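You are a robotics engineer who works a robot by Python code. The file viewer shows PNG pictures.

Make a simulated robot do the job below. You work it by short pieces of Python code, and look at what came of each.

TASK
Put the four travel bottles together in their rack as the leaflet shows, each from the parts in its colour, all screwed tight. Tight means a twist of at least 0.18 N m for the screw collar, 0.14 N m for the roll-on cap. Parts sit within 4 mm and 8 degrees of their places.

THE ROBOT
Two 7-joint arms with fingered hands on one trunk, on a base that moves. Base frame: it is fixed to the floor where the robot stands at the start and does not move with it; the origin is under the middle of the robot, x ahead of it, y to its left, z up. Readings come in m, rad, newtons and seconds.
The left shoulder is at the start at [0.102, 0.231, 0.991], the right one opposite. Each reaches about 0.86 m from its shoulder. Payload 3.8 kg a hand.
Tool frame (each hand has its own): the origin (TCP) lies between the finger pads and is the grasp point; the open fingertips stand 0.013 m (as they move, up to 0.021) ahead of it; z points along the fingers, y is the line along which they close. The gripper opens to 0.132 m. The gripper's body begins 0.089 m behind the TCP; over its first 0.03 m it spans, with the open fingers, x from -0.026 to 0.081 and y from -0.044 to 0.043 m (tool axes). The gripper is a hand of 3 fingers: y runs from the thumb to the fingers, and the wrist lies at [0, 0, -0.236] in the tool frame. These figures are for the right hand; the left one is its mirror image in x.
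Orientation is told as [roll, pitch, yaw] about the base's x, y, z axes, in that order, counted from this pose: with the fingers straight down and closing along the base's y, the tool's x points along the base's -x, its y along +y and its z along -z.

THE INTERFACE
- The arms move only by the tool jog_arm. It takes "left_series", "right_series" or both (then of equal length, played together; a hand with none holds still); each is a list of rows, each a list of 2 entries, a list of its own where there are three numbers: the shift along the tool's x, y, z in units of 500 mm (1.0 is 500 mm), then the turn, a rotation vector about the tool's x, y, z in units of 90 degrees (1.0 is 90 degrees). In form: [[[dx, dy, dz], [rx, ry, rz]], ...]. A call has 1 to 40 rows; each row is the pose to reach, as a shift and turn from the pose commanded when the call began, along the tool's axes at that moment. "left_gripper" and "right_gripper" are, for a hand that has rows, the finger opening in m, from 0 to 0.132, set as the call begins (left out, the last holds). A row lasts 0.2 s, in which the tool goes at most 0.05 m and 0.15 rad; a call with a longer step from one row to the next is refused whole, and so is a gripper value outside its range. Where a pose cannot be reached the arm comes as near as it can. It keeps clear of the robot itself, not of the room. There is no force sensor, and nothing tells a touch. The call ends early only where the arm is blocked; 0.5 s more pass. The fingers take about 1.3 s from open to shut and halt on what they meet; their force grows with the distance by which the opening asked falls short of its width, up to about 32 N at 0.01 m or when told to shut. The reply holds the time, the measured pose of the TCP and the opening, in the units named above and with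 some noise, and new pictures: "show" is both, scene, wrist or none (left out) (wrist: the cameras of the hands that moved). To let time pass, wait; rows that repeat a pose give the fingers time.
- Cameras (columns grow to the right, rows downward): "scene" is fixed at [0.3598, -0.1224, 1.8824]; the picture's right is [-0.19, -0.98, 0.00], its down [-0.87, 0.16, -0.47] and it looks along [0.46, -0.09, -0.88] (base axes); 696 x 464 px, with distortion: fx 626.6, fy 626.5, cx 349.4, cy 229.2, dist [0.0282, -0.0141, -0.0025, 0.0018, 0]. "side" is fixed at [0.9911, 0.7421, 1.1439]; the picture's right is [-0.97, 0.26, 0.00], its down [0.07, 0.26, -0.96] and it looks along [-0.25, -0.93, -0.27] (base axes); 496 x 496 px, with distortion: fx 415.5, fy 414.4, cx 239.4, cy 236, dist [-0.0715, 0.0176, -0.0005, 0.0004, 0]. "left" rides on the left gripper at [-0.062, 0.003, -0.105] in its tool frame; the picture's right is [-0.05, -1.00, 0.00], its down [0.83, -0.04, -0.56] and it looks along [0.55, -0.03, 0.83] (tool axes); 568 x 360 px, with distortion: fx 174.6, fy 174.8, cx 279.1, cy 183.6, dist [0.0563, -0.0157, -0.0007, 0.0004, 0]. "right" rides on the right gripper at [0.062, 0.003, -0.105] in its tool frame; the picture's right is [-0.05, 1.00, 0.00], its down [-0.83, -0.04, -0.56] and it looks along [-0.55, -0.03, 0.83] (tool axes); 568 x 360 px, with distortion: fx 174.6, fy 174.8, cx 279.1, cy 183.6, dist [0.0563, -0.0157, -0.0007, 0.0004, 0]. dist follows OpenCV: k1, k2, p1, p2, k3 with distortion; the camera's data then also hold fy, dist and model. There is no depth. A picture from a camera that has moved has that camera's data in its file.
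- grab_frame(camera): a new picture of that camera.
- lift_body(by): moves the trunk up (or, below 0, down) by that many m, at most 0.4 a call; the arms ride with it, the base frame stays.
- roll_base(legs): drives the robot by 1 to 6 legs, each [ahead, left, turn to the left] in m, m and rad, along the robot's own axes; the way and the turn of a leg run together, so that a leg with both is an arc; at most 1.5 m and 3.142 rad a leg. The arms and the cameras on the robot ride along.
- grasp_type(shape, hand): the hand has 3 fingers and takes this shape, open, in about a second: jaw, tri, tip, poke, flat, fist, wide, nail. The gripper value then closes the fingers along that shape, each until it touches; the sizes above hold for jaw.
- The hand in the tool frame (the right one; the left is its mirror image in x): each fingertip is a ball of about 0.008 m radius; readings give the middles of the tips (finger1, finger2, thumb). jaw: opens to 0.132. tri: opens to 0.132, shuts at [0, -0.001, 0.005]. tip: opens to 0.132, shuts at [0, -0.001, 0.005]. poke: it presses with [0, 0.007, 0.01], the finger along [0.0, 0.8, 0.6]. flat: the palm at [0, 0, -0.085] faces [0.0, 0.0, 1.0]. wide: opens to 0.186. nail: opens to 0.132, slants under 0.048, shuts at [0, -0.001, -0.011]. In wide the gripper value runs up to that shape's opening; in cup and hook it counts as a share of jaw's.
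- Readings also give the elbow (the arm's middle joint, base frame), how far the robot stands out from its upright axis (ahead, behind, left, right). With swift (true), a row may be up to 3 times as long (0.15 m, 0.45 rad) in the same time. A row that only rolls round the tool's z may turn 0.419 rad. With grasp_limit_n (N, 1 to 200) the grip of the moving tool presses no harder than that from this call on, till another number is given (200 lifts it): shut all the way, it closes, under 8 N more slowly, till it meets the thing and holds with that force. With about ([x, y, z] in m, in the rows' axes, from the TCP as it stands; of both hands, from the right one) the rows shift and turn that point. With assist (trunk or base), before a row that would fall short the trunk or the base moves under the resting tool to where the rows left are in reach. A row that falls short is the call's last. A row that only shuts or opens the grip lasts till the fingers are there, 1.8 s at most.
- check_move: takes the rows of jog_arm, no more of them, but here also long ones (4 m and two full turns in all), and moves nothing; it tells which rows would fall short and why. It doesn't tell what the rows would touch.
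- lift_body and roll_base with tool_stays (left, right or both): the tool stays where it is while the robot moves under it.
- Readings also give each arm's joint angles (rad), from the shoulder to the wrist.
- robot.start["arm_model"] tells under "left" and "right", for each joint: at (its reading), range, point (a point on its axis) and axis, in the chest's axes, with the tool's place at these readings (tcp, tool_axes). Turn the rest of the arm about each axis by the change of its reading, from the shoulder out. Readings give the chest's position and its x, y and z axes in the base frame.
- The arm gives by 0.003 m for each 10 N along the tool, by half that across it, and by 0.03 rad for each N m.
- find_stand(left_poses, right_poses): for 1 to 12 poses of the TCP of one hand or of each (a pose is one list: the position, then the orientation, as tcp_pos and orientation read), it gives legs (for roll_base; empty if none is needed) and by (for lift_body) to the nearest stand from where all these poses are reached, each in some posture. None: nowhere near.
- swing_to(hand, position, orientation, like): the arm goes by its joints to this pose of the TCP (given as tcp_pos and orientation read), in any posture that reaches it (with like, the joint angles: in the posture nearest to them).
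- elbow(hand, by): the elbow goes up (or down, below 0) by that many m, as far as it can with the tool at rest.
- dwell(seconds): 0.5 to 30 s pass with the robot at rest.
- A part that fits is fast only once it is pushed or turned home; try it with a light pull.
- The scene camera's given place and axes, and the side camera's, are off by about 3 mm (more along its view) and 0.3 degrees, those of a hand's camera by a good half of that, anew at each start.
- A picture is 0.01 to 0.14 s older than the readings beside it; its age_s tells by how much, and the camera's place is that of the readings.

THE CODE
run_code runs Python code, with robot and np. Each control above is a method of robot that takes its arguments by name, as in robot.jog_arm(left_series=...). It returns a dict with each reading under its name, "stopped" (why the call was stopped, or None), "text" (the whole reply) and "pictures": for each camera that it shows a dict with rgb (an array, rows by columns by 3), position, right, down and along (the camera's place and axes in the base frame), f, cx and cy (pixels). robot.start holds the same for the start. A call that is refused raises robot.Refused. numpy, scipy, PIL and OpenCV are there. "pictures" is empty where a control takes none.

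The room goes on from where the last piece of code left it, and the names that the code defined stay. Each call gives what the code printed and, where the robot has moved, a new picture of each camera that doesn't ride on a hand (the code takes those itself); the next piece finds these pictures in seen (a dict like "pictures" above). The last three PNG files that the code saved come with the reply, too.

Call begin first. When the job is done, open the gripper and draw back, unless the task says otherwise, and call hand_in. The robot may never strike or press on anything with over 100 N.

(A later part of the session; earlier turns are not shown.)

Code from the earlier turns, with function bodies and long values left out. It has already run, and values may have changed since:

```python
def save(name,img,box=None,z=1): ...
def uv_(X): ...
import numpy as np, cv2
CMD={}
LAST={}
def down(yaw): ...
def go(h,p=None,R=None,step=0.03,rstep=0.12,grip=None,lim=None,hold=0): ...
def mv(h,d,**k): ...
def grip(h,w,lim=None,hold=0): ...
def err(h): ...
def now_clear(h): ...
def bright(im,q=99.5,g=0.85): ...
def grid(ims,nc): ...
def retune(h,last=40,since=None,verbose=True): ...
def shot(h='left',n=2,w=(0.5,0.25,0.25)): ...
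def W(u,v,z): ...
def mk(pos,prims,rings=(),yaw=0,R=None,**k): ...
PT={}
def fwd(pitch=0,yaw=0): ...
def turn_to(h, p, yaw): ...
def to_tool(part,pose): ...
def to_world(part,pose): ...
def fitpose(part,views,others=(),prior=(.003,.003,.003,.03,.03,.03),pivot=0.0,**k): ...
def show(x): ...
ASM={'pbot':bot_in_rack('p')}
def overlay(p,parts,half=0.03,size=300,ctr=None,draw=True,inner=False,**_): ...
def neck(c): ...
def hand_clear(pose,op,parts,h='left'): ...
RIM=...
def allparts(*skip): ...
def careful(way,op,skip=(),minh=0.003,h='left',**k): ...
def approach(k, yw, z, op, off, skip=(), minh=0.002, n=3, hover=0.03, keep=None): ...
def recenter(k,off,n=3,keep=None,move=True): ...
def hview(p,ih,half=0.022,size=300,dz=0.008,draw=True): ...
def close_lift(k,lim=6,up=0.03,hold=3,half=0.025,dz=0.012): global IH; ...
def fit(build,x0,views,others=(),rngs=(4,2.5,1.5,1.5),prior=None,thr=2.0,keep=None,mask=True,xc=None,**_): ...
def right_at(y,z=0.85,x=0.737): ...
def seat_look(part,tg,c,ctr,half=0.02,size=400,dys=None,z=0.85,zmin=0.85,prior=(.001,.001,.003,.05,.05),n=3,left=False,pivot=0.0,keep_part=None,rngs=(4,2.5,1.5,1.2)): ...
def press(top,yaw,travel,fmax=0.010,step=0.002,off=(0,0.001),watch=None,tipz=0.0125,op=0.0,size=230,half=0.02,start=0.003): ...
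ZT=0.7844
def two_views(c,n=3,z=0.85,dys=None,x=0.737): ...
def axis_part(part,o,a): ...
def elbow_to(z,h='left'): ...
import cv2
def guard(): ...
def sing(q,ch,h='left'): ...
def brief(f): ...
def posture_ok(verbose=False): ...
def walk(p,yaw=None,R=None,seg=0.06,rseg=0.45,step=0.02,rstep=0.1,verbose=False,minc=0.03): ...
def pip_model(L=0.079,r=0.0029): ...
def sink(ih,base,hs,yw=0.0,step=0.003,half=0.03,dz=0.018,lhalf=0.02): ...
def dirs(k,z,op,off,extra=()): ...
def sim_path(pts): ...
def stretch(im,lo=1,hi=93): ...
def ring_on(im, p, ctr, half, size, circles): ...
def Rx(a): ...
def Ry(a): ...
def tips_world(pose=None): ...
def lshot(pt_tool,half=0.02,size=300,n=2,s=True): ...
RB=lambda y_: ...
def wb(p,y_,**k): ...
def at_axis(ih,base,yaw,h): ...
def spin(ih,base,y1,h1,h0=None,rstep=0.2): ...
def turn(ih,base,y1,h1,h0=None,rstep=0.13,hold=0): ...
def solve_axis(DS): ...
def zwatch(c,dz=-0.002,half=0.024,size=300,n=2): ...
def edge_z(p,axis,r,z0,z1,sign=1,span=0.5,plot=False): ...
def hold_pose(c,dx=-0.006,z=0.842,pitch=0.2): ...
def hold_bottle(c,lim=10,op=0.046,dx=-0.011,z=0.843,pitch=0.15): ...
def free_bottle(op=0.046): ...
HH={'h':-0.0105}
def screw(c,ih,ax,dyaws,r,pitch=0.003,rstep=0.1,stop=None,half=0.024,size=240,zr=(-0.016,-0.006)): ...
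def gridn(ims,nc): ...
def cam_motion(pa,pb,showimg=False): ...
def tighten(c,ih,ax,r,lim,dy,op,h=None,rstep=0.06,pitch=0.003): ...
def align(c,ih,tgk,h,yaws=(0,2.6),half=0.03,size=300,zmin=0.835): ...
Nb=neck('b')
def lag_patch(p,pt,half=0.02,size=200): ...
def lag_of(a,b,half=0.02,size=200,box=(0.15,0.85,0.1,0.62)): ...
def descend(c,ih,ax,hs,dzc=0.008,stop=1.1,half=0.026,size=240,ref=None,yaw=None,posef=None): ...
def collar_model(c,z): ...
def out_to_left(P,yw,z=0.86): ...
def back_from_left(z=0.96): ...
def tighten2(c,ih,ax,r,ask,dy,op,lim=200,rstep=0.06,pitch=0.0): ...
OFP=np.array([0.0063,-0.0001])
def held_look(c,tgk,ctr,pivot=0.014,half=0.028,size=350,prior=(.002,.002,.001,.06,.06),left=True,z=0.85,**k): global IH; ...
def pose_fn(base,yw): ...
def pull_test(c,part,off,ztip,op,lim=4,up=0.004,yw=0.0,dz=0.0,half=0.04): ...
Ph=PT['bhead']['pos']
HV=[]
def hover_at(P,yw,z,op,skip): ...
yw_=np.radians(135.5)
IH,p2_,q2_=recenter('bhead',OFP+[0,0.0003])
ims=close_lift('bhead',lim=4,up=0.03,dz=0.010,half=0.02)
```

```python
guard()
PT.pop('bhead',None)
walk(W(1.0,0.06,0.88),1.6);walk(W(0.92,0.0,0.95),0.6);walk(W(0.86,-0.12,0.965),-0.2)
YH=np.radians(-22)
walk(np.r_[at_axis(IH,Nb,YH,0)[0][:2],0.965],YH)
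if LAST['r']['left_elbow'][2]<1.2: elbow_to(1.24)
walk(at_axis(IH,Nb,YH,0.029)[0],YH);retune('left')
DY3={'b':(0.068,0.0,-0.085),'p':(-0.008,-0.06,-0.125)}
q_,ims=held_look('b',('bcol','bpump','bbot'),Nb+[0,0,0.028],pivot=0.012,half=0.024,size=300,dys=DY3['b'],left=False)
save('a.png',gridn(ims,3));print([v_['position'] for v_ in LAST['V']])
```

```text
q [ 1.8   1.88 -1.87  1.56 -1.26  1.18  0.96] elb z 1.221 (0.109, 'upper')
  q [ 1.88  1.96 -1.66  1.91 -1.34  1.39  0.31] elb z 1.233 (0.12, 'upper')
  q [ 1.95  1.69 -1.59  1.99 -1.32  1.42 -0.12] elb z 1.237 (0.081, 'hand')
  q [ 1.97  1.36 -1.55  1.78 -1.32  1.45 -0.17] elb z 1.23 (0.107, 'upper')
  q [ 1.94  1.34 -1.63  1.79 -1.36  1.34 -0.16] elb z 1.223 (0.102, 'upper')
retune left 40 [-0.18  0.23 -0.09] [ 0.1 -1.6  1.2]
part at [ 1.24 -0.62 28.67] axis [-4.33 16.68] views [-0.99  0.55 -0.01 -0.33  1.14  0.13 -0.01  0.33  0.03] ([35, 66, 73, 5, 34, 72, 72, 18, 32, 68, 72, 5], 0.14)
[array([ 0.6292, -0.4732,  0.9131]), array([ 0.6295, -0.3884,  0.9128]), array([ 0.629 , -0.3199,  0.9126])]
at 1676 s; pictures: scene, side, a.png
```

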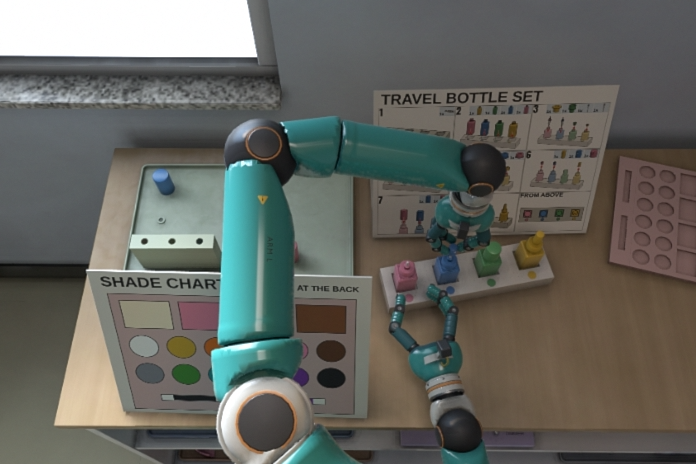

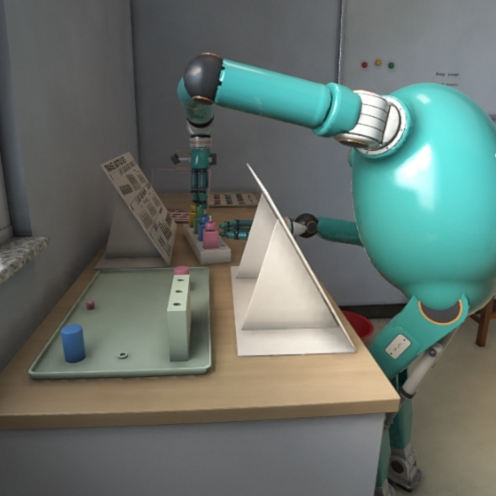

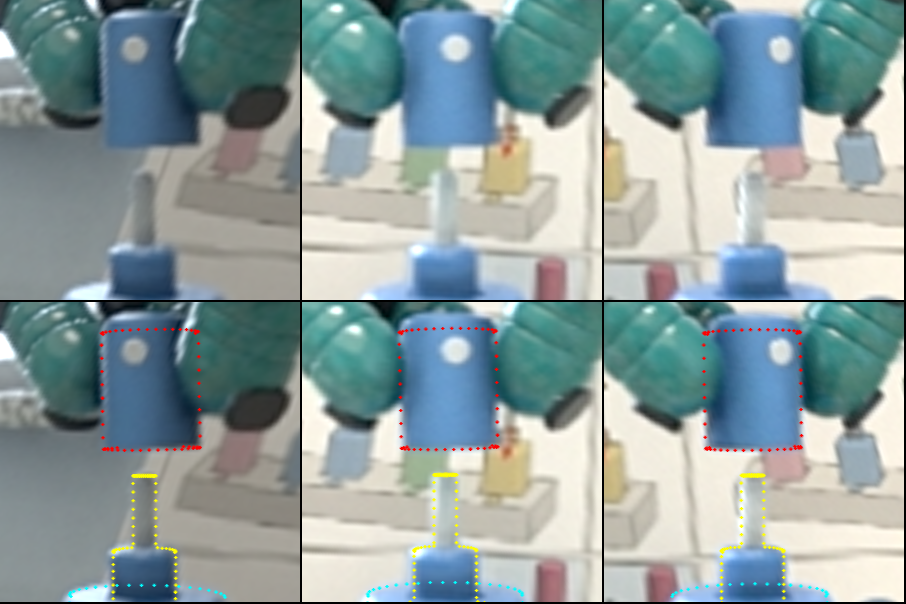

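```python
q_['prims']=[('cyl',0.0075,0,0.0205)]
IH=to_tool(q_,CMD['left']);YH=YH-np.radians(12.5)
BASE=Nb.copy();pf_=pose_fn(BASE,YH)
go('left',*pf_(0.0268),step=0.002,rstep=0.05,hold=1);LAST['yaw']=YH
q2_,ims=held_look('b',('bcol','bpump','bbot'),Nb+[0,0,0.03],pivot=0.012,half=0.018,size=400,dys=DY3['b'],left=False)
save('a.png',gridn(ims,3));print([v_['position'] for v_ in LAST['V']])
```

```text
part at [-0.74 -0.32 26.21] axis [53.58 26.45] views [-0.77  0.6   0.46 -0.48  1.22  0.72 -0.8   1.11 -0.25] ([64, 66, 75, 5, 63, 73, 72, 17, 57, 67, 73, 5], 0.17)
[array([ 0.629 , -0.32  ,  0.9125]), array([ 0.6291, -0.3885,  0.9125]), array([ 0.6288, -0.474 ,  0.9129])]
at 1679 s; pictures: scene, side, a.png
```

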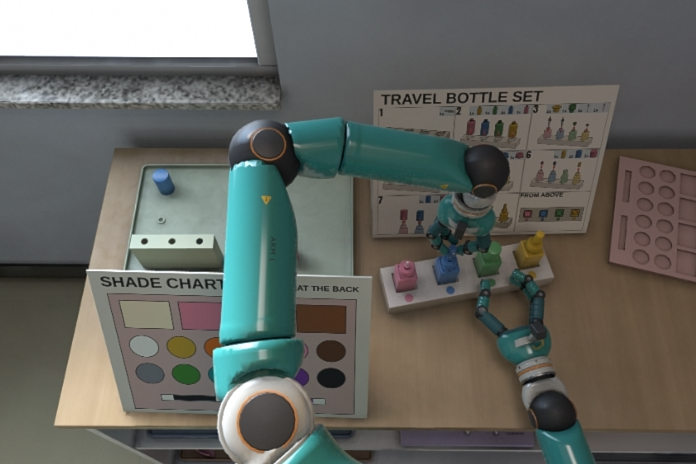

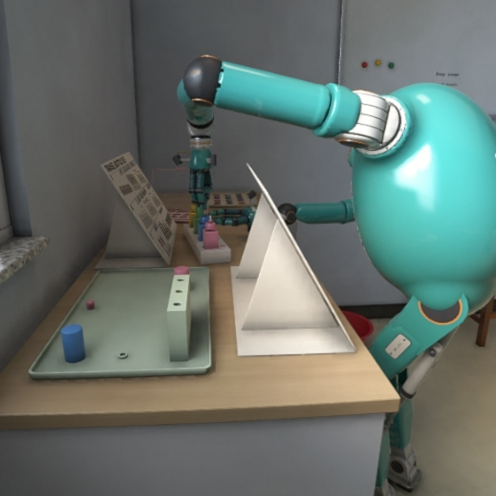

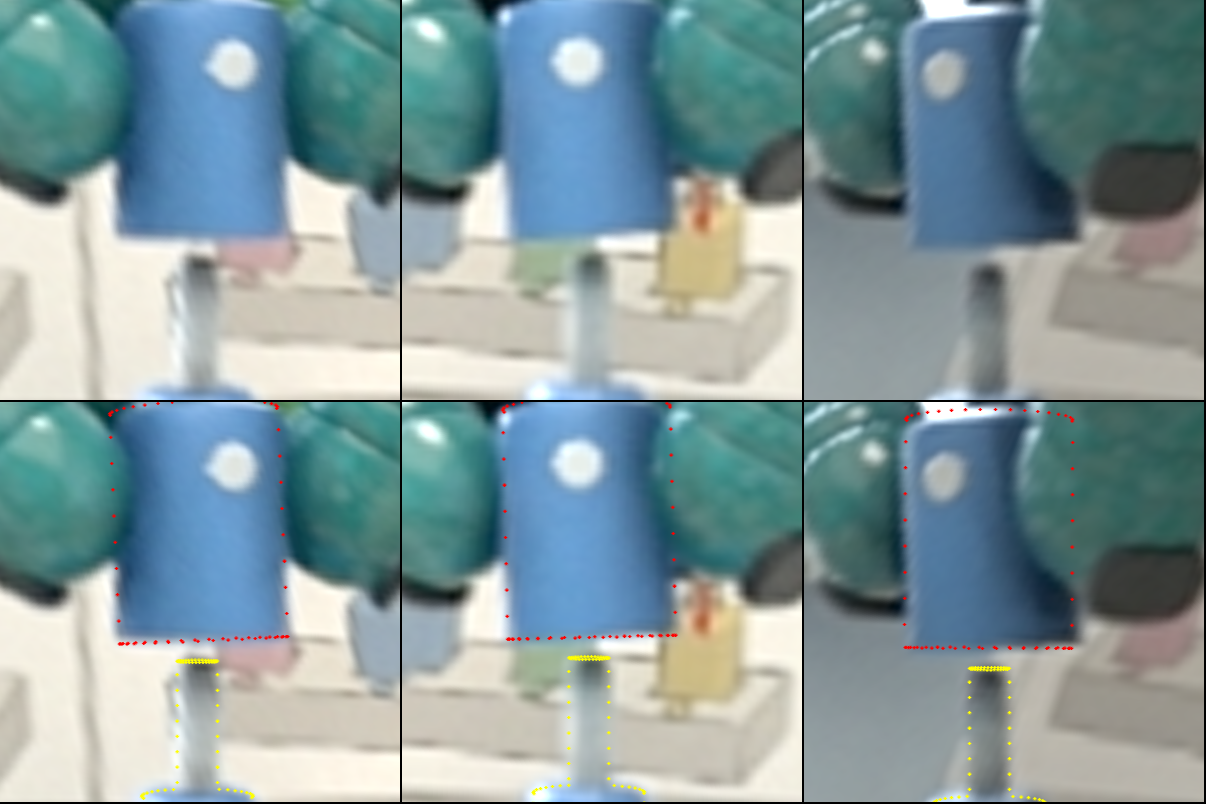

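```python
def stem_rel(c,r,h,col,zkeep=0.016,half=0.018,size=400,dys=None,views=None):
    """held head against the stem: 5-dof fit on its sides and lower edge"""
    N_=neck(c);wp=to_world({**IH,'prims':[('cyl',r,0,h)],'rings':[],'col':col,'nl':14},CMD['left']);zb=wp['pos'][2]
    q,ims=seat_look(wp,[ASM[c+'pump'],ASM[c+'col']],c,N_+[0,0,0.03],half=half,size=size,prior=(.002,.002,.001,.08,.08),pivot=0.008,dys=dys or DY3[c],keep_part=lambda X:X[:,2]<zb+zkeep)
    return q,ims
q2_,ims=stem_rel('b',0.0075,0.0205,'b')
print(show(ASM['bpump']['pos']-Nb),show(ASM['bcol']['pos']-Nb))
save('a.png',gridn(ims[3:],3))
```

```text
part at [-0.41 -0.23 26.2 ] axis [39.42 47.33] views [-0.49  1.25 -0.29 -0.31  1.16  0.02  0.22  0.67 -0.29] ([50, 73, 65, 45, 74, 72, 36, 74, 73], 0.14)
[0. 0. 0.] [  0.51   0.07 -10.79]
at 1681 s; pictures: scene, side, a.png
```

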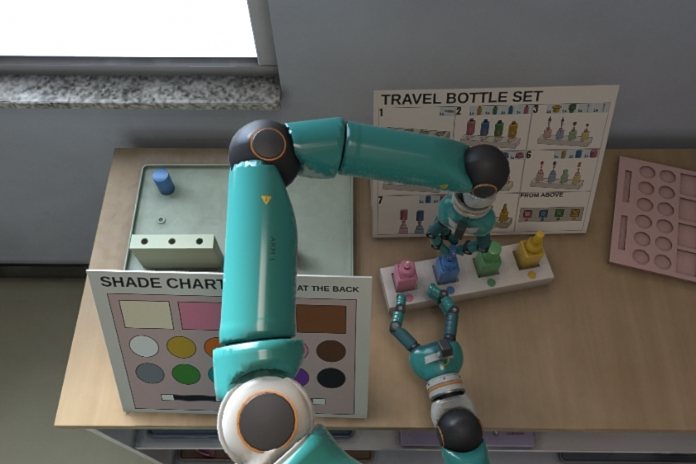

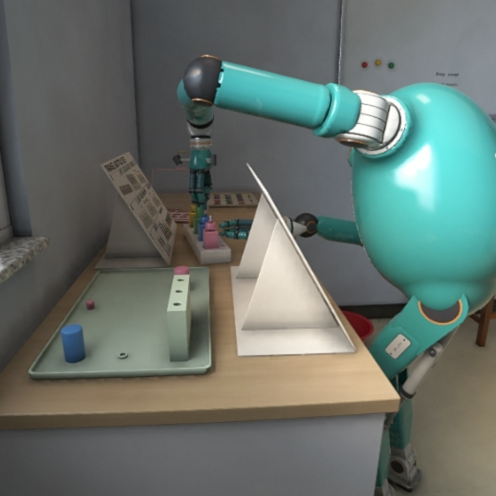

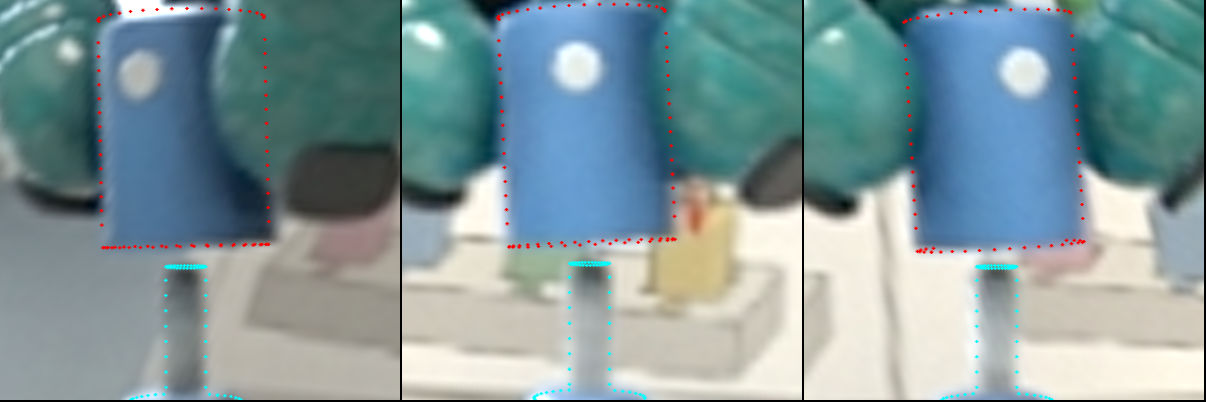

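```python
wp=axis_part({**IH,'prims':[('cyl',0.0075,0,0.0205)]},Nb+np.array([0.0005,-0.00035,0.0263]),np.array([-0.03,0.025,1.0]))
IH=to_tool(wp,CMD['left'])
pf_=pose_fn(Nb,YH);go('left',*pf_(0.0258),step=0.001,rstep=0.02,hold=1)
V_=two_views('b',dys=DY3['b'])
ims=[overlay(v_,[],0.018,300,Nb+[0,0,0.03],draw=0) for v_ in V_]
save('a.png',gridn(ims,3));print([v_['position'] for v_ in V_])
```

```text
[array([ 0.6288, -0.3204,  0.9132]), array([ 0.6284, -0.3886,  0.913 ]), array([ 0.6293, -0.4731,  0.9128])]
at 1684 s; pictures: scene, side, a.png
```

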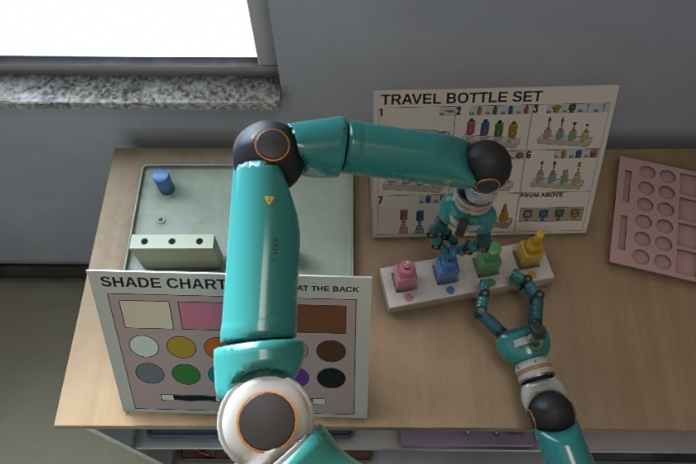

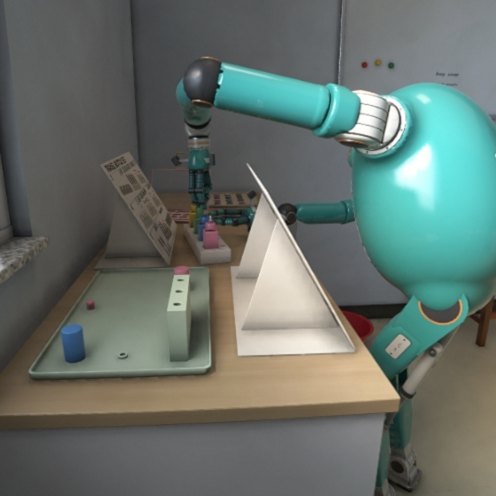

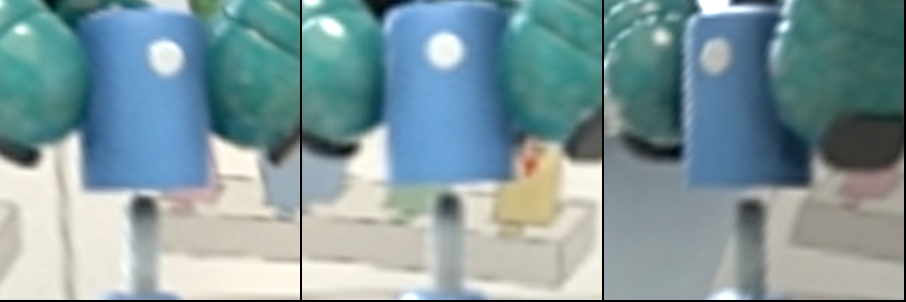

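```python
BASE=Nb+np.array([0.0003,0.00025,0]);pf_=pose_fn(BASE,YH)
right_at(Nb[1],0.85)
def descend2(c,base,hs,posef,stop=1.2,dzc=0.008,half=0.022,size=240,dz=0.022):
    ims=[];N_=neck(c);ref=None;acc=np.zeros(2)
    for h in hs:
        go('left',*posef(h),step=0.001,hold=1);HH['h']=h;p_=shot('right',2);a=lag_patch(p_,np.r_[base[:2],base[2]+h+dzc],half=0.014)
        if ref is None: ref=a
        l,q=lag_of(ref,a,half=0.014,box=(0.3,0.7,0.1,0.72));acc=acc+l;ref=a
        print('h %.1f'%(h*1000),'lag',acc.round(2),round(q,2),'err',err('left')[0].round(1),(np.array(LAST['r']['left_fingertips'])*1000).round(1).tolist())
        ims.append(overlay(p_,[],half,size,N_+[0,0,dz],draw=0))
        if acc[1]>stop: break
    return ims
ims=descend2('b',BASE,[0.025,0.0235,0.022,0.0205,0.019,0.0175,0.016,0.0145,0.013,0.0115],pf_)
save('a.png',gridn(ims,5))
```

```text
h 25.0 lag [-0.  0.] 1.0 err [-0.5 -0.8 -1.8] [[-11.6, 4.8, 3.5], [12.5, 13.9, 5.8], [0.0, -11.9, 4.4]]
h 23.5 lag [-1.31  0.16] 1.0 err [-0.2  0.6 -0.7] [[-11.6, 4.8, 3.5], [12.5, 13.9, 5.8], [0.0, -11.9, 4.4]]
h 22.0 lag [-0.32  0.71] 0.99 err [ 0.2 -0.6  1.1] [[-11.6, 4.8, 3.5], [12.5, 13.9, 5.8], [0.0, -11.9, 4.4]]
h 20.5 lag [-0.24  0.1 ] 1.0 err [ 1.1 -0.6 -0.7] [[-11.6, 4.8, 3.5], [12.5, 13.9, 5.8], [0.0, -11.9, 4.4]]
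h 19.0 lag [-0.27  0.4 ] 1.0 err [ 0.9 -1.8 -0.8] [[-11.6, 4.8, 3.5], [12.5, 13.9, 5.8], [0.0, -11.9, 4.4]]
h 17.5 lag [-0.29 -0.02] 1.0 err [ 0.3 -0.8 -1.3] [[-11.6, 4.8, 3.5], [12.5, 13.9, 5.8], [0.0, -11.9, 4.4]]
h 16.0 lag [-0.18  1.32] 1.0 err [ 0.1 -0.7 -0.2] [[-11.6, 4.8, 3.5], [12.5, 13.9, 5.8], [0.0, -11.9, 4.4]]
at 1690 s; pictures: scene, side, a.png
```

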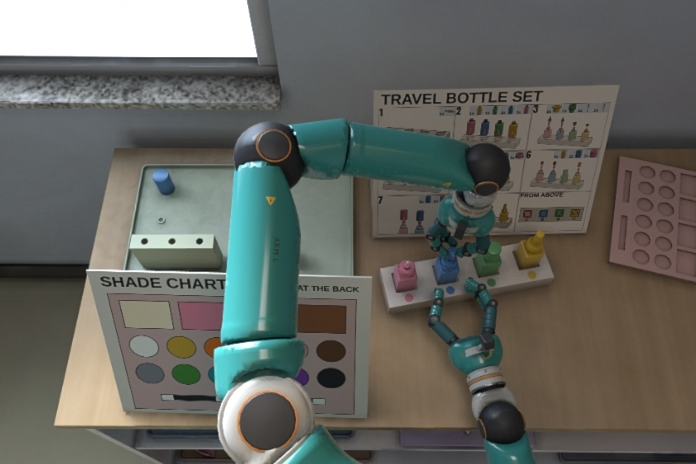

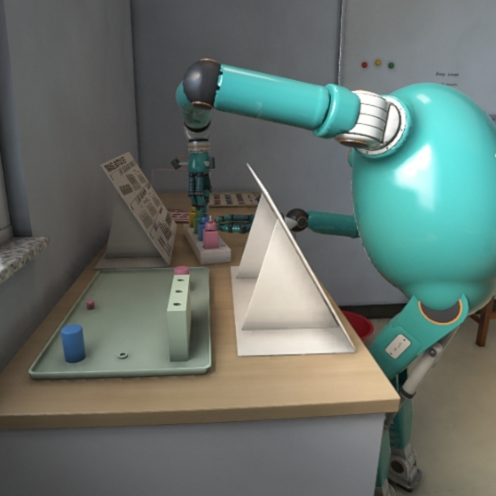

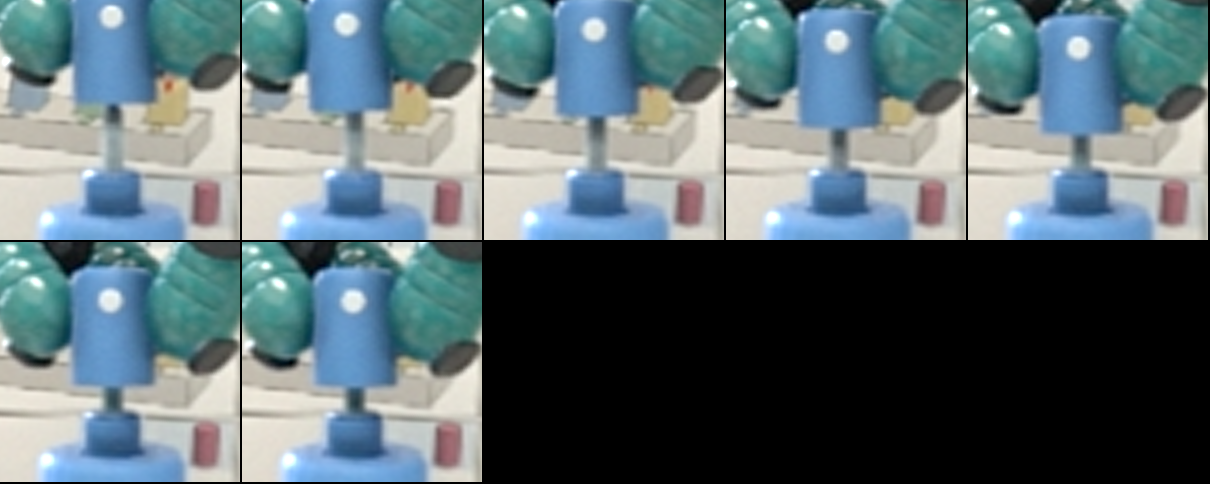

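```python
ims=descend2('b',BASE,[0.016,0.015],pf_,stop=2)
grip('left',0.024,hold=2);mv('left',[0,0,0.03],step=0.008)
go('left',np.r_[CMD['left'][0][:2],0.945],down(0.0),step=0.01);LAST['yaw']=0.0
a0=shot('right',3)
ASM['bhead']=mk(np.r_[Nb[:2],Nb[2]+0.0173],[('cyl',0.0075,0,0.0205)],nl=10,col='b')
TOP=Nb+np.array([0.0,0.0005,0.0173+0.0207-0.002])
ims2=press(TOP,0.0,0.004,fmax=0.004,off=(0,0.0025),watch=Nb+[0,0,0.022],tipz=0.012,size=240,half=0.022,start=0.004)
mv('left',[0,0,0.025],step=0.004,hold=1)
a1=shot('right',3)
save('a.png',gridn(ims+[overlay(a0,[],0.022,240,Nb+[0,0,0.022],draw=0)]+ims2+[overlay(a1,[],0.022,240,Nb+[0,0,0.022],draw=0)],5))
```

```text
h 16.0 lag [-0.  0.] 1.0 err [-0.1 -0.7 -0.3] [[-11.6, 4.8, 3.5], [12.0, 12.9, 6.0], [0.0, -11.9, 4.4]]
h 15.0 lag [-0.1   0.82] 1.0 err [0.1 0.2 1.4] [[-11.6, 4.8, 3.5], [11.8, 13.9, 4.8], [0.0, -11.9, 4.4]]
cmd 0.0  give [ 2.  -0.5  1.4]  sunk -1.4 [[-0.0123, -0.0003, 0.0022], [0.0118, -0.0023, 0.0024], [-0.0006, 0.0012, 0.0002]]
cmd 2.0  give [ 1.9 -0.8  3.1]  sunk -1.1 [[-0.0123, -0.0003, 0.0022], [0.0118, -0.0023, 0.0024], [0.0001, 0.0025, 0.0]]
cmd 4.0  give [ 0.7 -1.3  3.4]  sunk 0.6 [[-0.0123, -0.0003, 0.0022], [0.0118, -0.0023, 0.0024], [-0.0006, 0.0024, -0.0012]]
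cmd 6.0  give [ 0.7 -1.6  5.2]  sunk 0.8 [[-0.0123, -0.0003, 0.0022], [0.0118, -0.0023, 0.0024], [-0.0006, 0.0024, -0.0012]]
at 1704 s; pictures: scene, side, a.png
```

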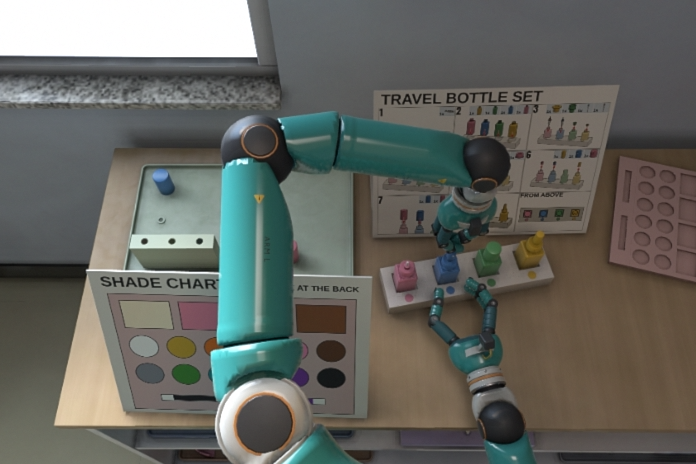

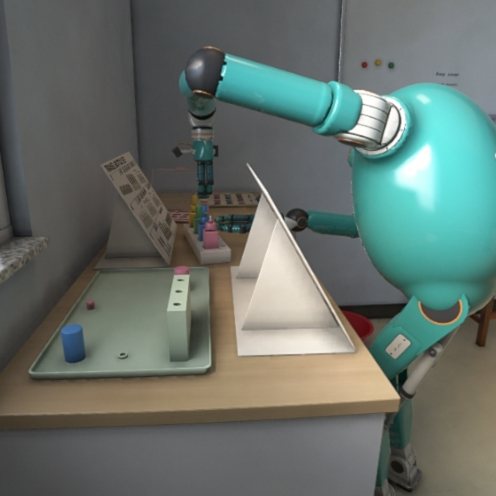

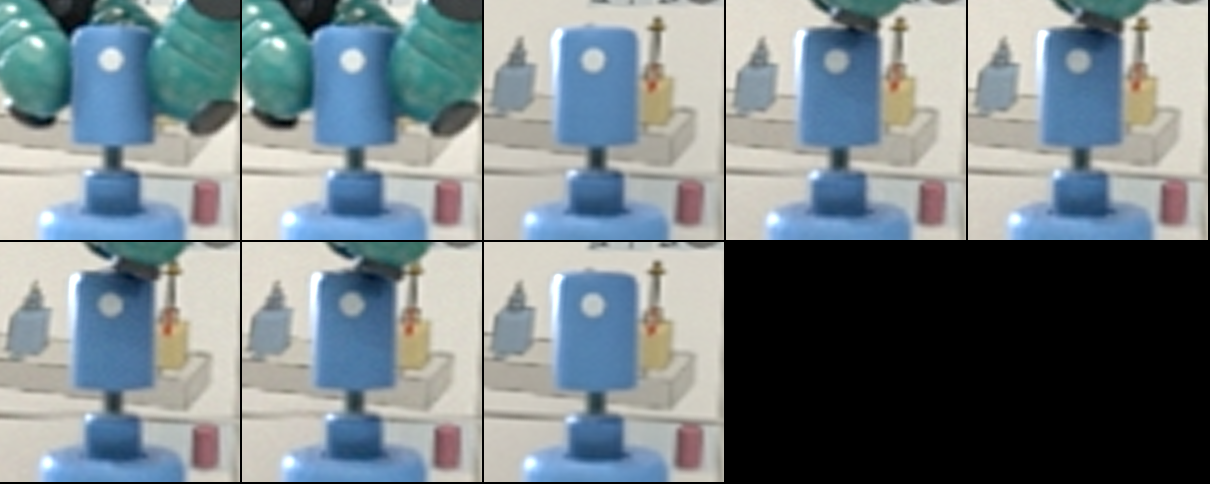

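```python
walk(np.r_[CMD['left'][0][:2],0.945],YH)
ASM['bhead']['pos']=np.r_[Nb[:2]+[0.0,0.0008],Nb[2]+0.017]
ims=pull_test('b',ASM['bhead'],OFP+[0,0.0005],0.0115,0.024,yw=YH,dz=0.008,half=0.036)
mv('left',[0,0,0.04],step=0.008)
save('a.png',grid(ims,3))
right_at(-0.345,0.86,0.745);p_=shot('right',4);save('b.png',bright(p_['rgb']),(200,0,480,170),4)
```

```text
q [ 1.95  1.35 -1.58  1.8  -1.34  1.4  -0.37] elb z 1.226 (0.104, 'upper')
at 1717 s; pictures: scene, side, a.png, b.png
```

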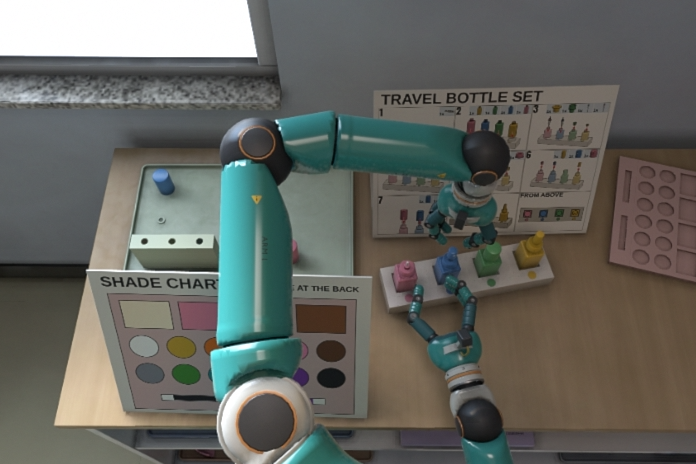

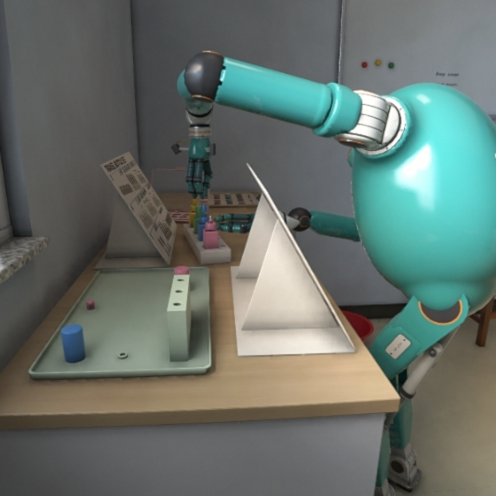

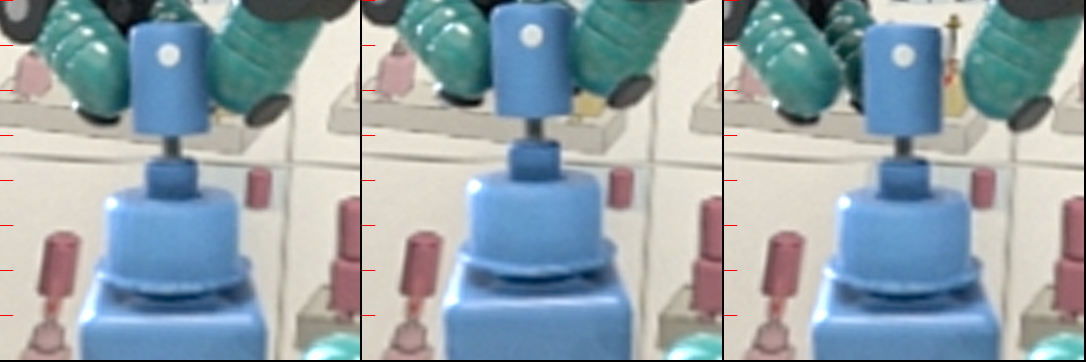

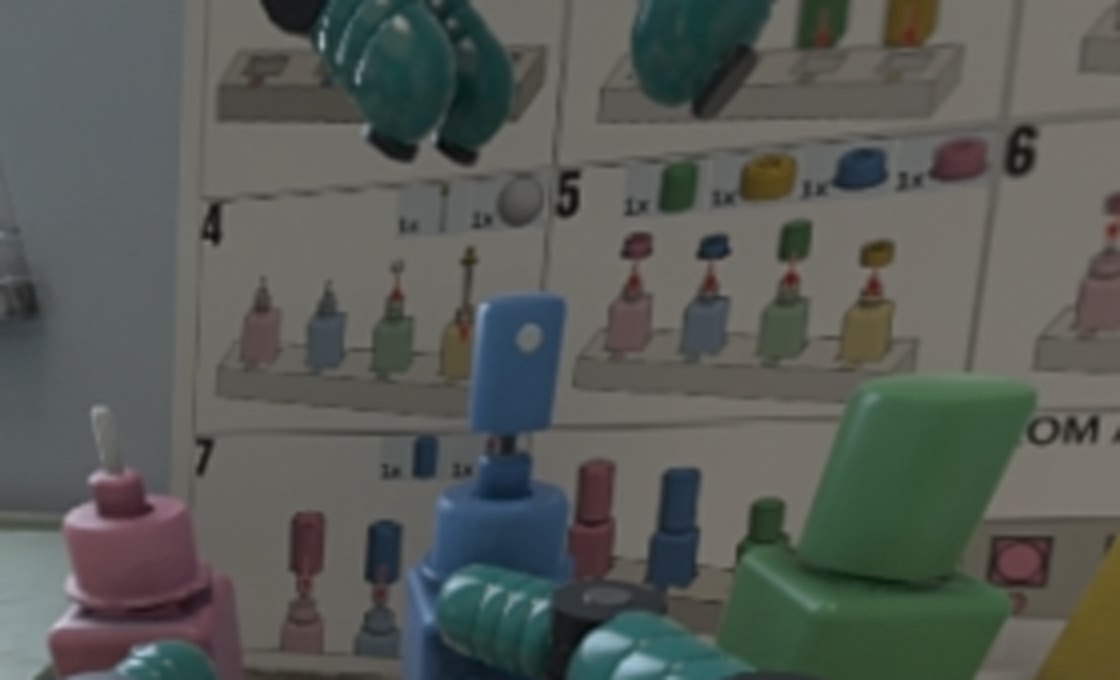

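```python
guard()
walk(np.r_[CMD['left'][0][:2],0.97],0.0)
go('right',np.array([0.70,-0.45,0.87]),fwd(0,0),step=0.03)
walk(W(0.87,-0.10,0.97),0.4);walk(W(0.92,0.0,0.94),1.0)
Ph=PT['phead']['pos'];print(uv_(Ph),RIM['rimB']['pos'],RIM['rimB']['prims'],uv_(RIM['rimB']['pos']))
grip('left',0.04)
walk(W(1.0,0.10,0.86),1.8)
HV=[]
for y_ in(2.1,2.9,3.6):
    print(hover_at(Ph,y_,0.822,0.04,('phead',)));posture_ok(True);HV.append(shot('left',3))
save('a.png',grid([bright(overlay(v_,[],0.026,400,Ph+[0,0,0.008],draw=0)) for v_ in HV],3))
```

```text
q [ 2.03  1.36 -1.6   1.78 -1.29  1.44  0.2 ] elb z 1.238 (0.109, 'upper')
  q [ 1.96  1.75 -1.61  1.99 -1.32  1.43  0.42] elb z 1.239 (0.076, 'fing')
  q [ 1.83  1.95 -1.65  1.9  -1.33  1.35  0.69] elb z 1.235 (0.117, 'fing')
[1.0734 0.1441 0.784 ] [ 1.1135 -0.0452  0.78  ] [('rbox', 0.0035000000000000586, 0, 0.013)] [1.1025 0.1625 0.78  ]
  q [ 1.6   1.91 -1.78  1.53 -1.22  1.1   1.05] elb z 1.221 (0.111, 'upper')
(0.0159, 'rimB')
  q [ 1.44  1.7  -1.81  1.04 -0.96  1.08  0.99] elb z 1.187 (0.078, 'upper')
(0.017, 'rimB')
  q [ 1.49  1.7  -1.87  1.06 -0.94  1.06  1.79] elb z 1.189 (0.081, 'upper')
(0.0136, 'rimB')
  q [ 1.53  1.68 -1.94  1.04 -0.92  1.06  2.49] elb z 1.192 (0.082, 'upper')
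at 1735 s; pictures: scene, side, a.png
```

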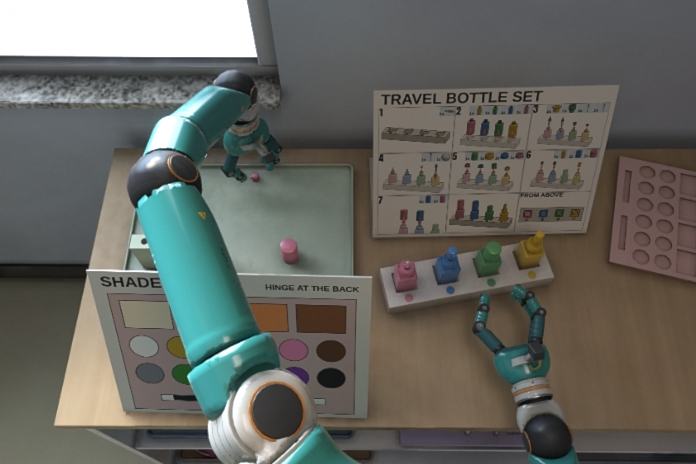

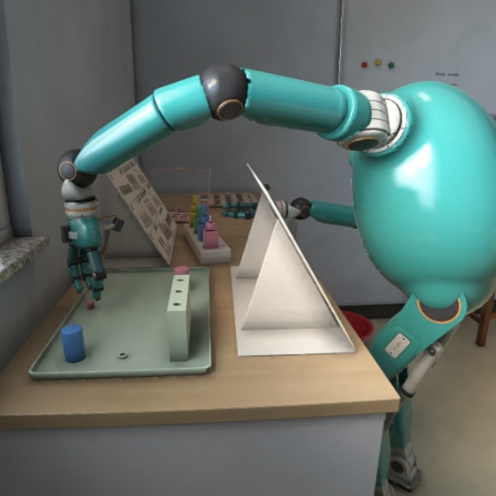

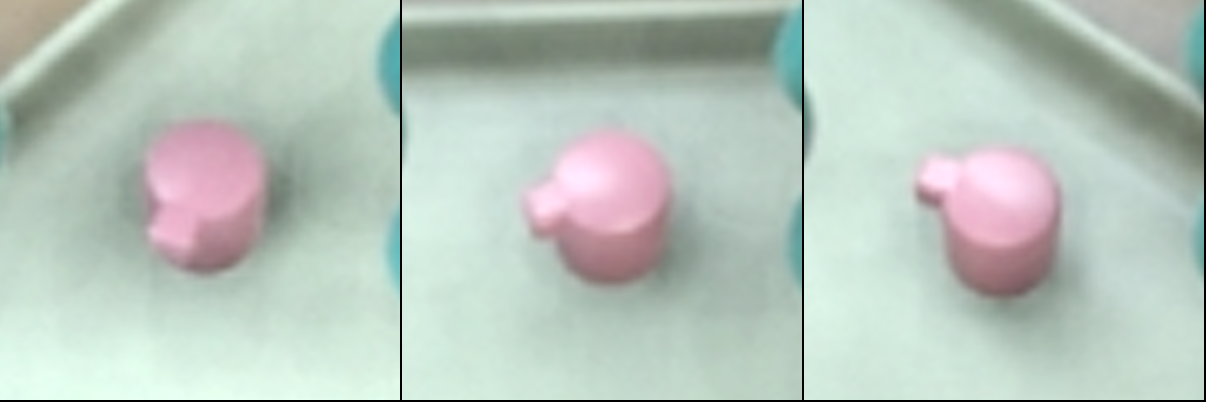

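```python
def head_model(P,az,r=0.0075,h=0.015): return mk(np.array(P,float),[('cyl',r,0,h)],nl=10,col='p')
def away(P,az):
    d=np.array([np.cos(az),np.sin(az)])
    return lambda X,pt=None,p=None:~((((X[:,:2]-P[:2])@d)>0.0035)&(X[:,2]>P[2]+0.007))
AZ=np.radians(97)
x_=fit(lambda x:[head_model(np.r_[Ph[:2]+x[:2]+x[4+2*i:6+2*i],0.784],AZ,0.0075+x[2],0.015+x[3]) for i in range(3)],np.zeros(10),HV,prior=[0.003,0.003,0.001,0.002]+[0.0007]*6,keep=away(Ph,AZ))
print(show(x_),fit.info)
PT['phead']=head_model(np.r_[Ph[:2]+x_[:2],0.784],AZ,0.0075+x_[2],0.015+x_[3]);Ph=PT['phead']['pos']
save('a.png',grid([bright(overlay(v_,[PT['phead']],0.016,400,Ph+[0,0,0.008])) for v_ in HV],3))
for d_ in(105,110,115,120):
    R_=down(np.radians(d_));print(d_,hand_clear((np.r_[(Ph-R_@np.r_[OFP,0])[:2],ZT+0.0156],R_),0.019,allparts('phead')))
```

```text
[-1.29 -0.84 -0.08 -0.46  1.16  0.02  0.17  0.03 -1.4  -0.1 ] ([61, 46, 48], 0.06)
105 (0.0039, 'rimB')
110 (0.0054, 'rimB')
115 (0.007, 'rimB')
120 (0.0086, 'rimB')
at 1735 s; pictures: a.png
```

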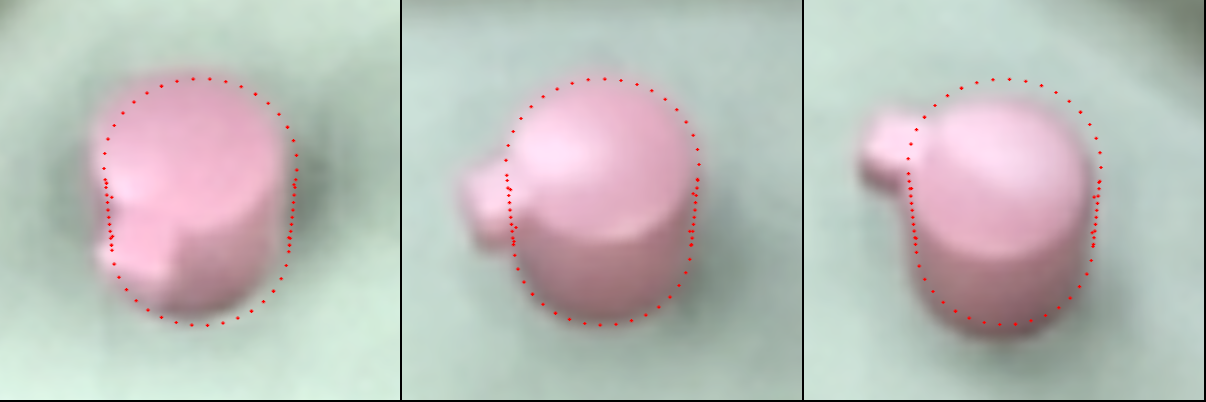

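```python
yw_=np.radians(108)
print(hover_at(Ph,yw_,0.826,0.04,('phead',)));retune('left')
grip('left',0.02,hold=1)
IH,p2_,q2_=approach('phead',yw_,ZT+0.0158,0.02,OFP+[0,0.0004],hover=0.025,keep=away(Ph,AZ))
IH,p2_,q2_=recenter('phead',OFP+[0,0.0004],keep=away(Ph,AZ));print(LAST['r']['left_fingertips'],now_clear('left'));posture_ok(True)
save('a.png',grid([bright(overlay(p2_,[q2_],0.025,450,Ph+[0,0,0.008],draw=d_)) for d_ in(0,1)],2))
```

```text
(0.0144, 'rimB')
retune left 40 [0.13 0.32 0.28] [-0.4 -1.   3. ]
clear (0.0202, 'rimB')
hover [ 0.99 -0.34] ([62], 0.07)
clear (0.0035, 'rimB')
in tool [ 5.51  0.08 15.97] ([62], 0.17) err [ 2.1 -1.5 -1.1]
in tool [ 6.62  0.67 16.09] ([63], 0.12) err [ 0.3 -0.3 -0.5]
[[-0.0125, 0.0176, 0.005], [0.0116, 0.0181, 0.0045], [-0.0002, -0.0189, 0.0042]] (0.024, 'sill', 'fing')
  q [ 1.36  1.66 -1.78  1.   -0.92  1.04  0.75] elb z 1.171 (0.068, 'upper')
at 1742 s; pictures: scene, side, a.png
```

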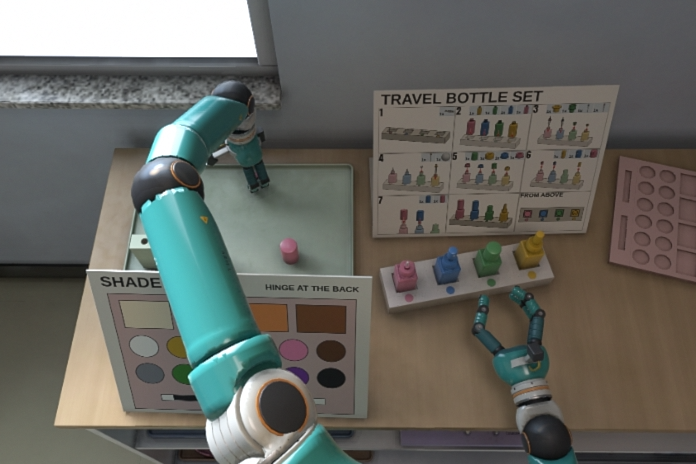

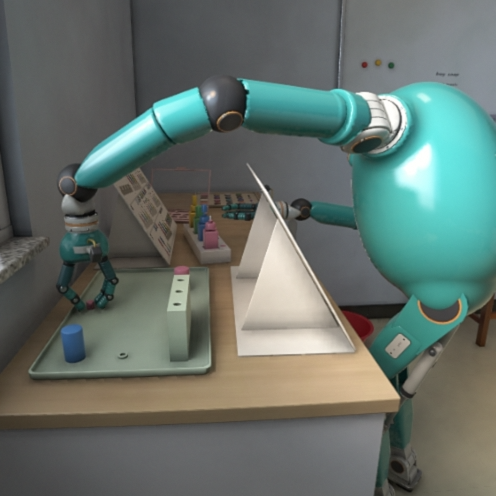

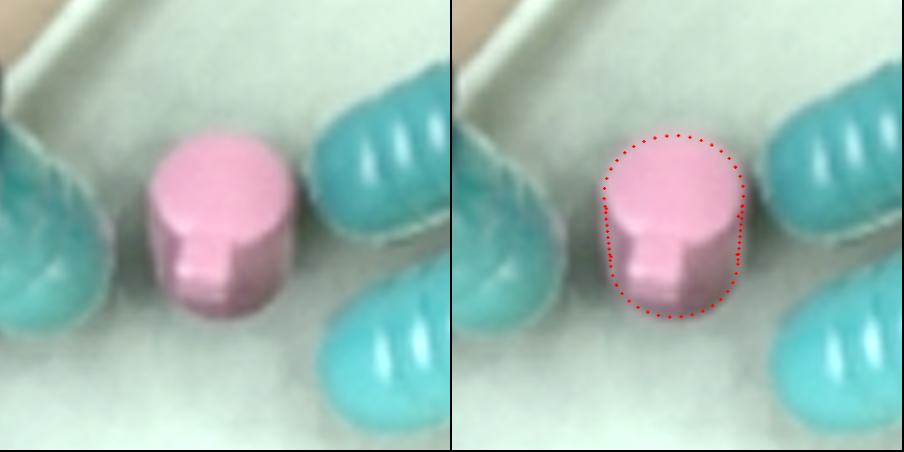

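```python
mv('left',[0,0,-0.0004]);IH['pos']=IH['pos']-np.array([0,0,0.0004])
grip('left',0.007,lim=3,hold=4);print(LAST['r']['left_fingertips']);ims=[hview(shot('left',2),IH,0.022,300,0.008)]
mv('left',[0,0,0.003],step=0.001);ims.append(hview(shot('left',2),IH,0.022,300,0.008))
mv('left',W(-0.07,-0.02,0),step=0.007);ims.append(hview(shot('left',2),IH,0.022,300,0.008));posture_ok(True)
mv('left',[0,0,-0.003],step=0.001,hold=1);grip('left',0.022,hold=2);ims.append(hview(shot('left',2),IH,0.022,300,0.008))
PT['phead']['pos']=np.r_[to_world(IH,CMD['left'])['pos'][:2],0.784];Ph=PT['phead']['pos']
mv('left',[0,0,0.03],step=0.008)
save('a.png',grid(ims,4))
```

```text
[[-0.0117, 0.0119, 0.0037], [0.0119, 0.0139, 0.0049], [-0.0004, -0.0139, 0.0035]]
  q [ 1.41  1.86 -1.78  1.47 -1.14  0.92  1.05] elb z 1.21 (0.098, 'upper')
at 1751 s; pictures: scene, side, a.png
```

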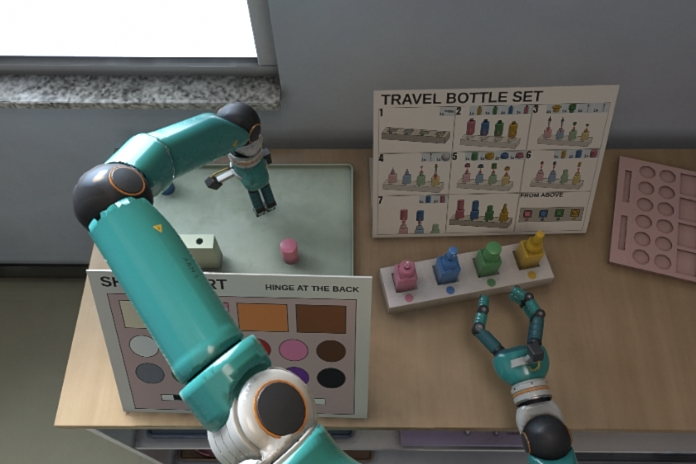

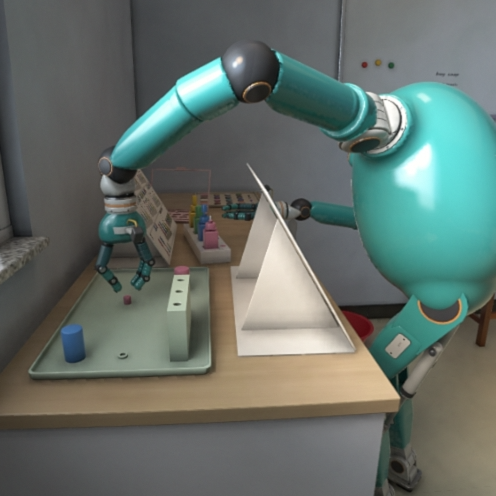

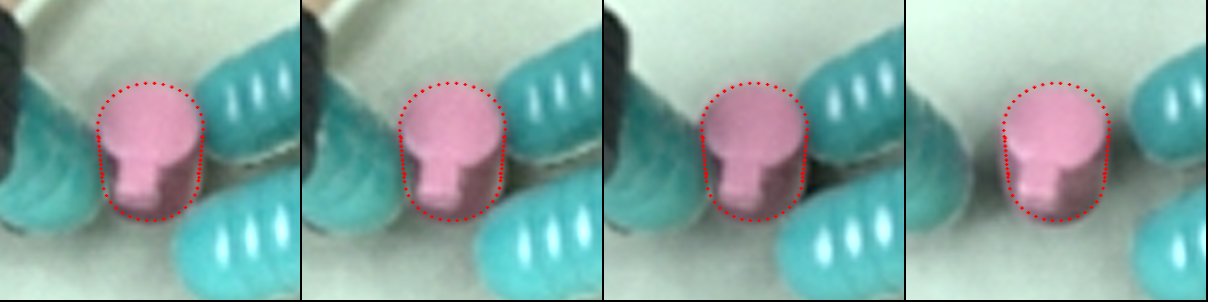

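```python
AZ=np.radians(94);yw_=np.radians(-109)
grip('left',0.03);mv('left',[0,0,0.01])
walk(np.r_[CMD['left'][0][:2],0.845],yw_)
print(hover_at(Ph,yw_,0.826,0.03,('phead',)))
grip('left',0.021,hold=1)
IH,p2_,q2_=approach('phead',yw_,ZT+0.0157,0.021,OFP+[0,0.0004],hover=0.025,keep=away(Ph,AZ))
IH,p2_,q2_=recenter('phead',OFP+[0,0.0004],keep=away(Ph,AZ));posture_ok(True)
ims=[hview(p2_,IH,0.022,300,0.008)]
grip('left',0.006,lim=4,hold=4);print(LAST['r']['left_fingertips']);ims.append(hview(shot('left',2),IH,0.022,300,0.008))
mv('left',[0,0,0.012],step=0.003);mv('left',[0,0,0.02],step=0.008);v_=shot('left',3);ims.append(hview(v_,IH,0.022,300,0.008))
q_,x_=fitpose(to_world(IH,v_['pose']),[v_],pivot=0.01,prior=(.002,.002,.0003,.01,.01,1e-5),keep=away(to_world(IH,v_['pose'])['pos'],AZ));IH=to_tool(q_,v_['pose']);print(show(IH['pos']),fit.info);ims.append(hview(v_,IH,0.022,300,0.008))
save('a.png',grid(ims,4))
```

```text
q [ 1.25  1.93 -1.51  1.5  -1.16  1.04 -2.74] elb z 1.222 (0.11, 'upper')
(0.0598, 'rimB')
clear (0.0625, 'pcap')
hover [0.21 0.9 ] ([49], 0.07)
clear (0.0527, 'rimB')
in tool [ 6.11  0.43 16.23] ([50], 0.08) err [-0.3 -0.7  0.7]
in tool [ 6.19  0.41 16.23] ([50], 0.1) err [-0.3 -0.7  0.7]
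  q [ 1.19  1.84 -1.53  1.46 -1.16  0.95 -2.71] elb z 1.201 (0.091, 'upper')
[[-0.0111, 0.0092, 0.0038], [0.0119, 0.0126, 0.0048], [0.0002, -0.014, 0.0029]]
[ 5.86 -0.09 16.24] ([9], 0.11)
at 1773 s; pictures: scene, side, a.png
```

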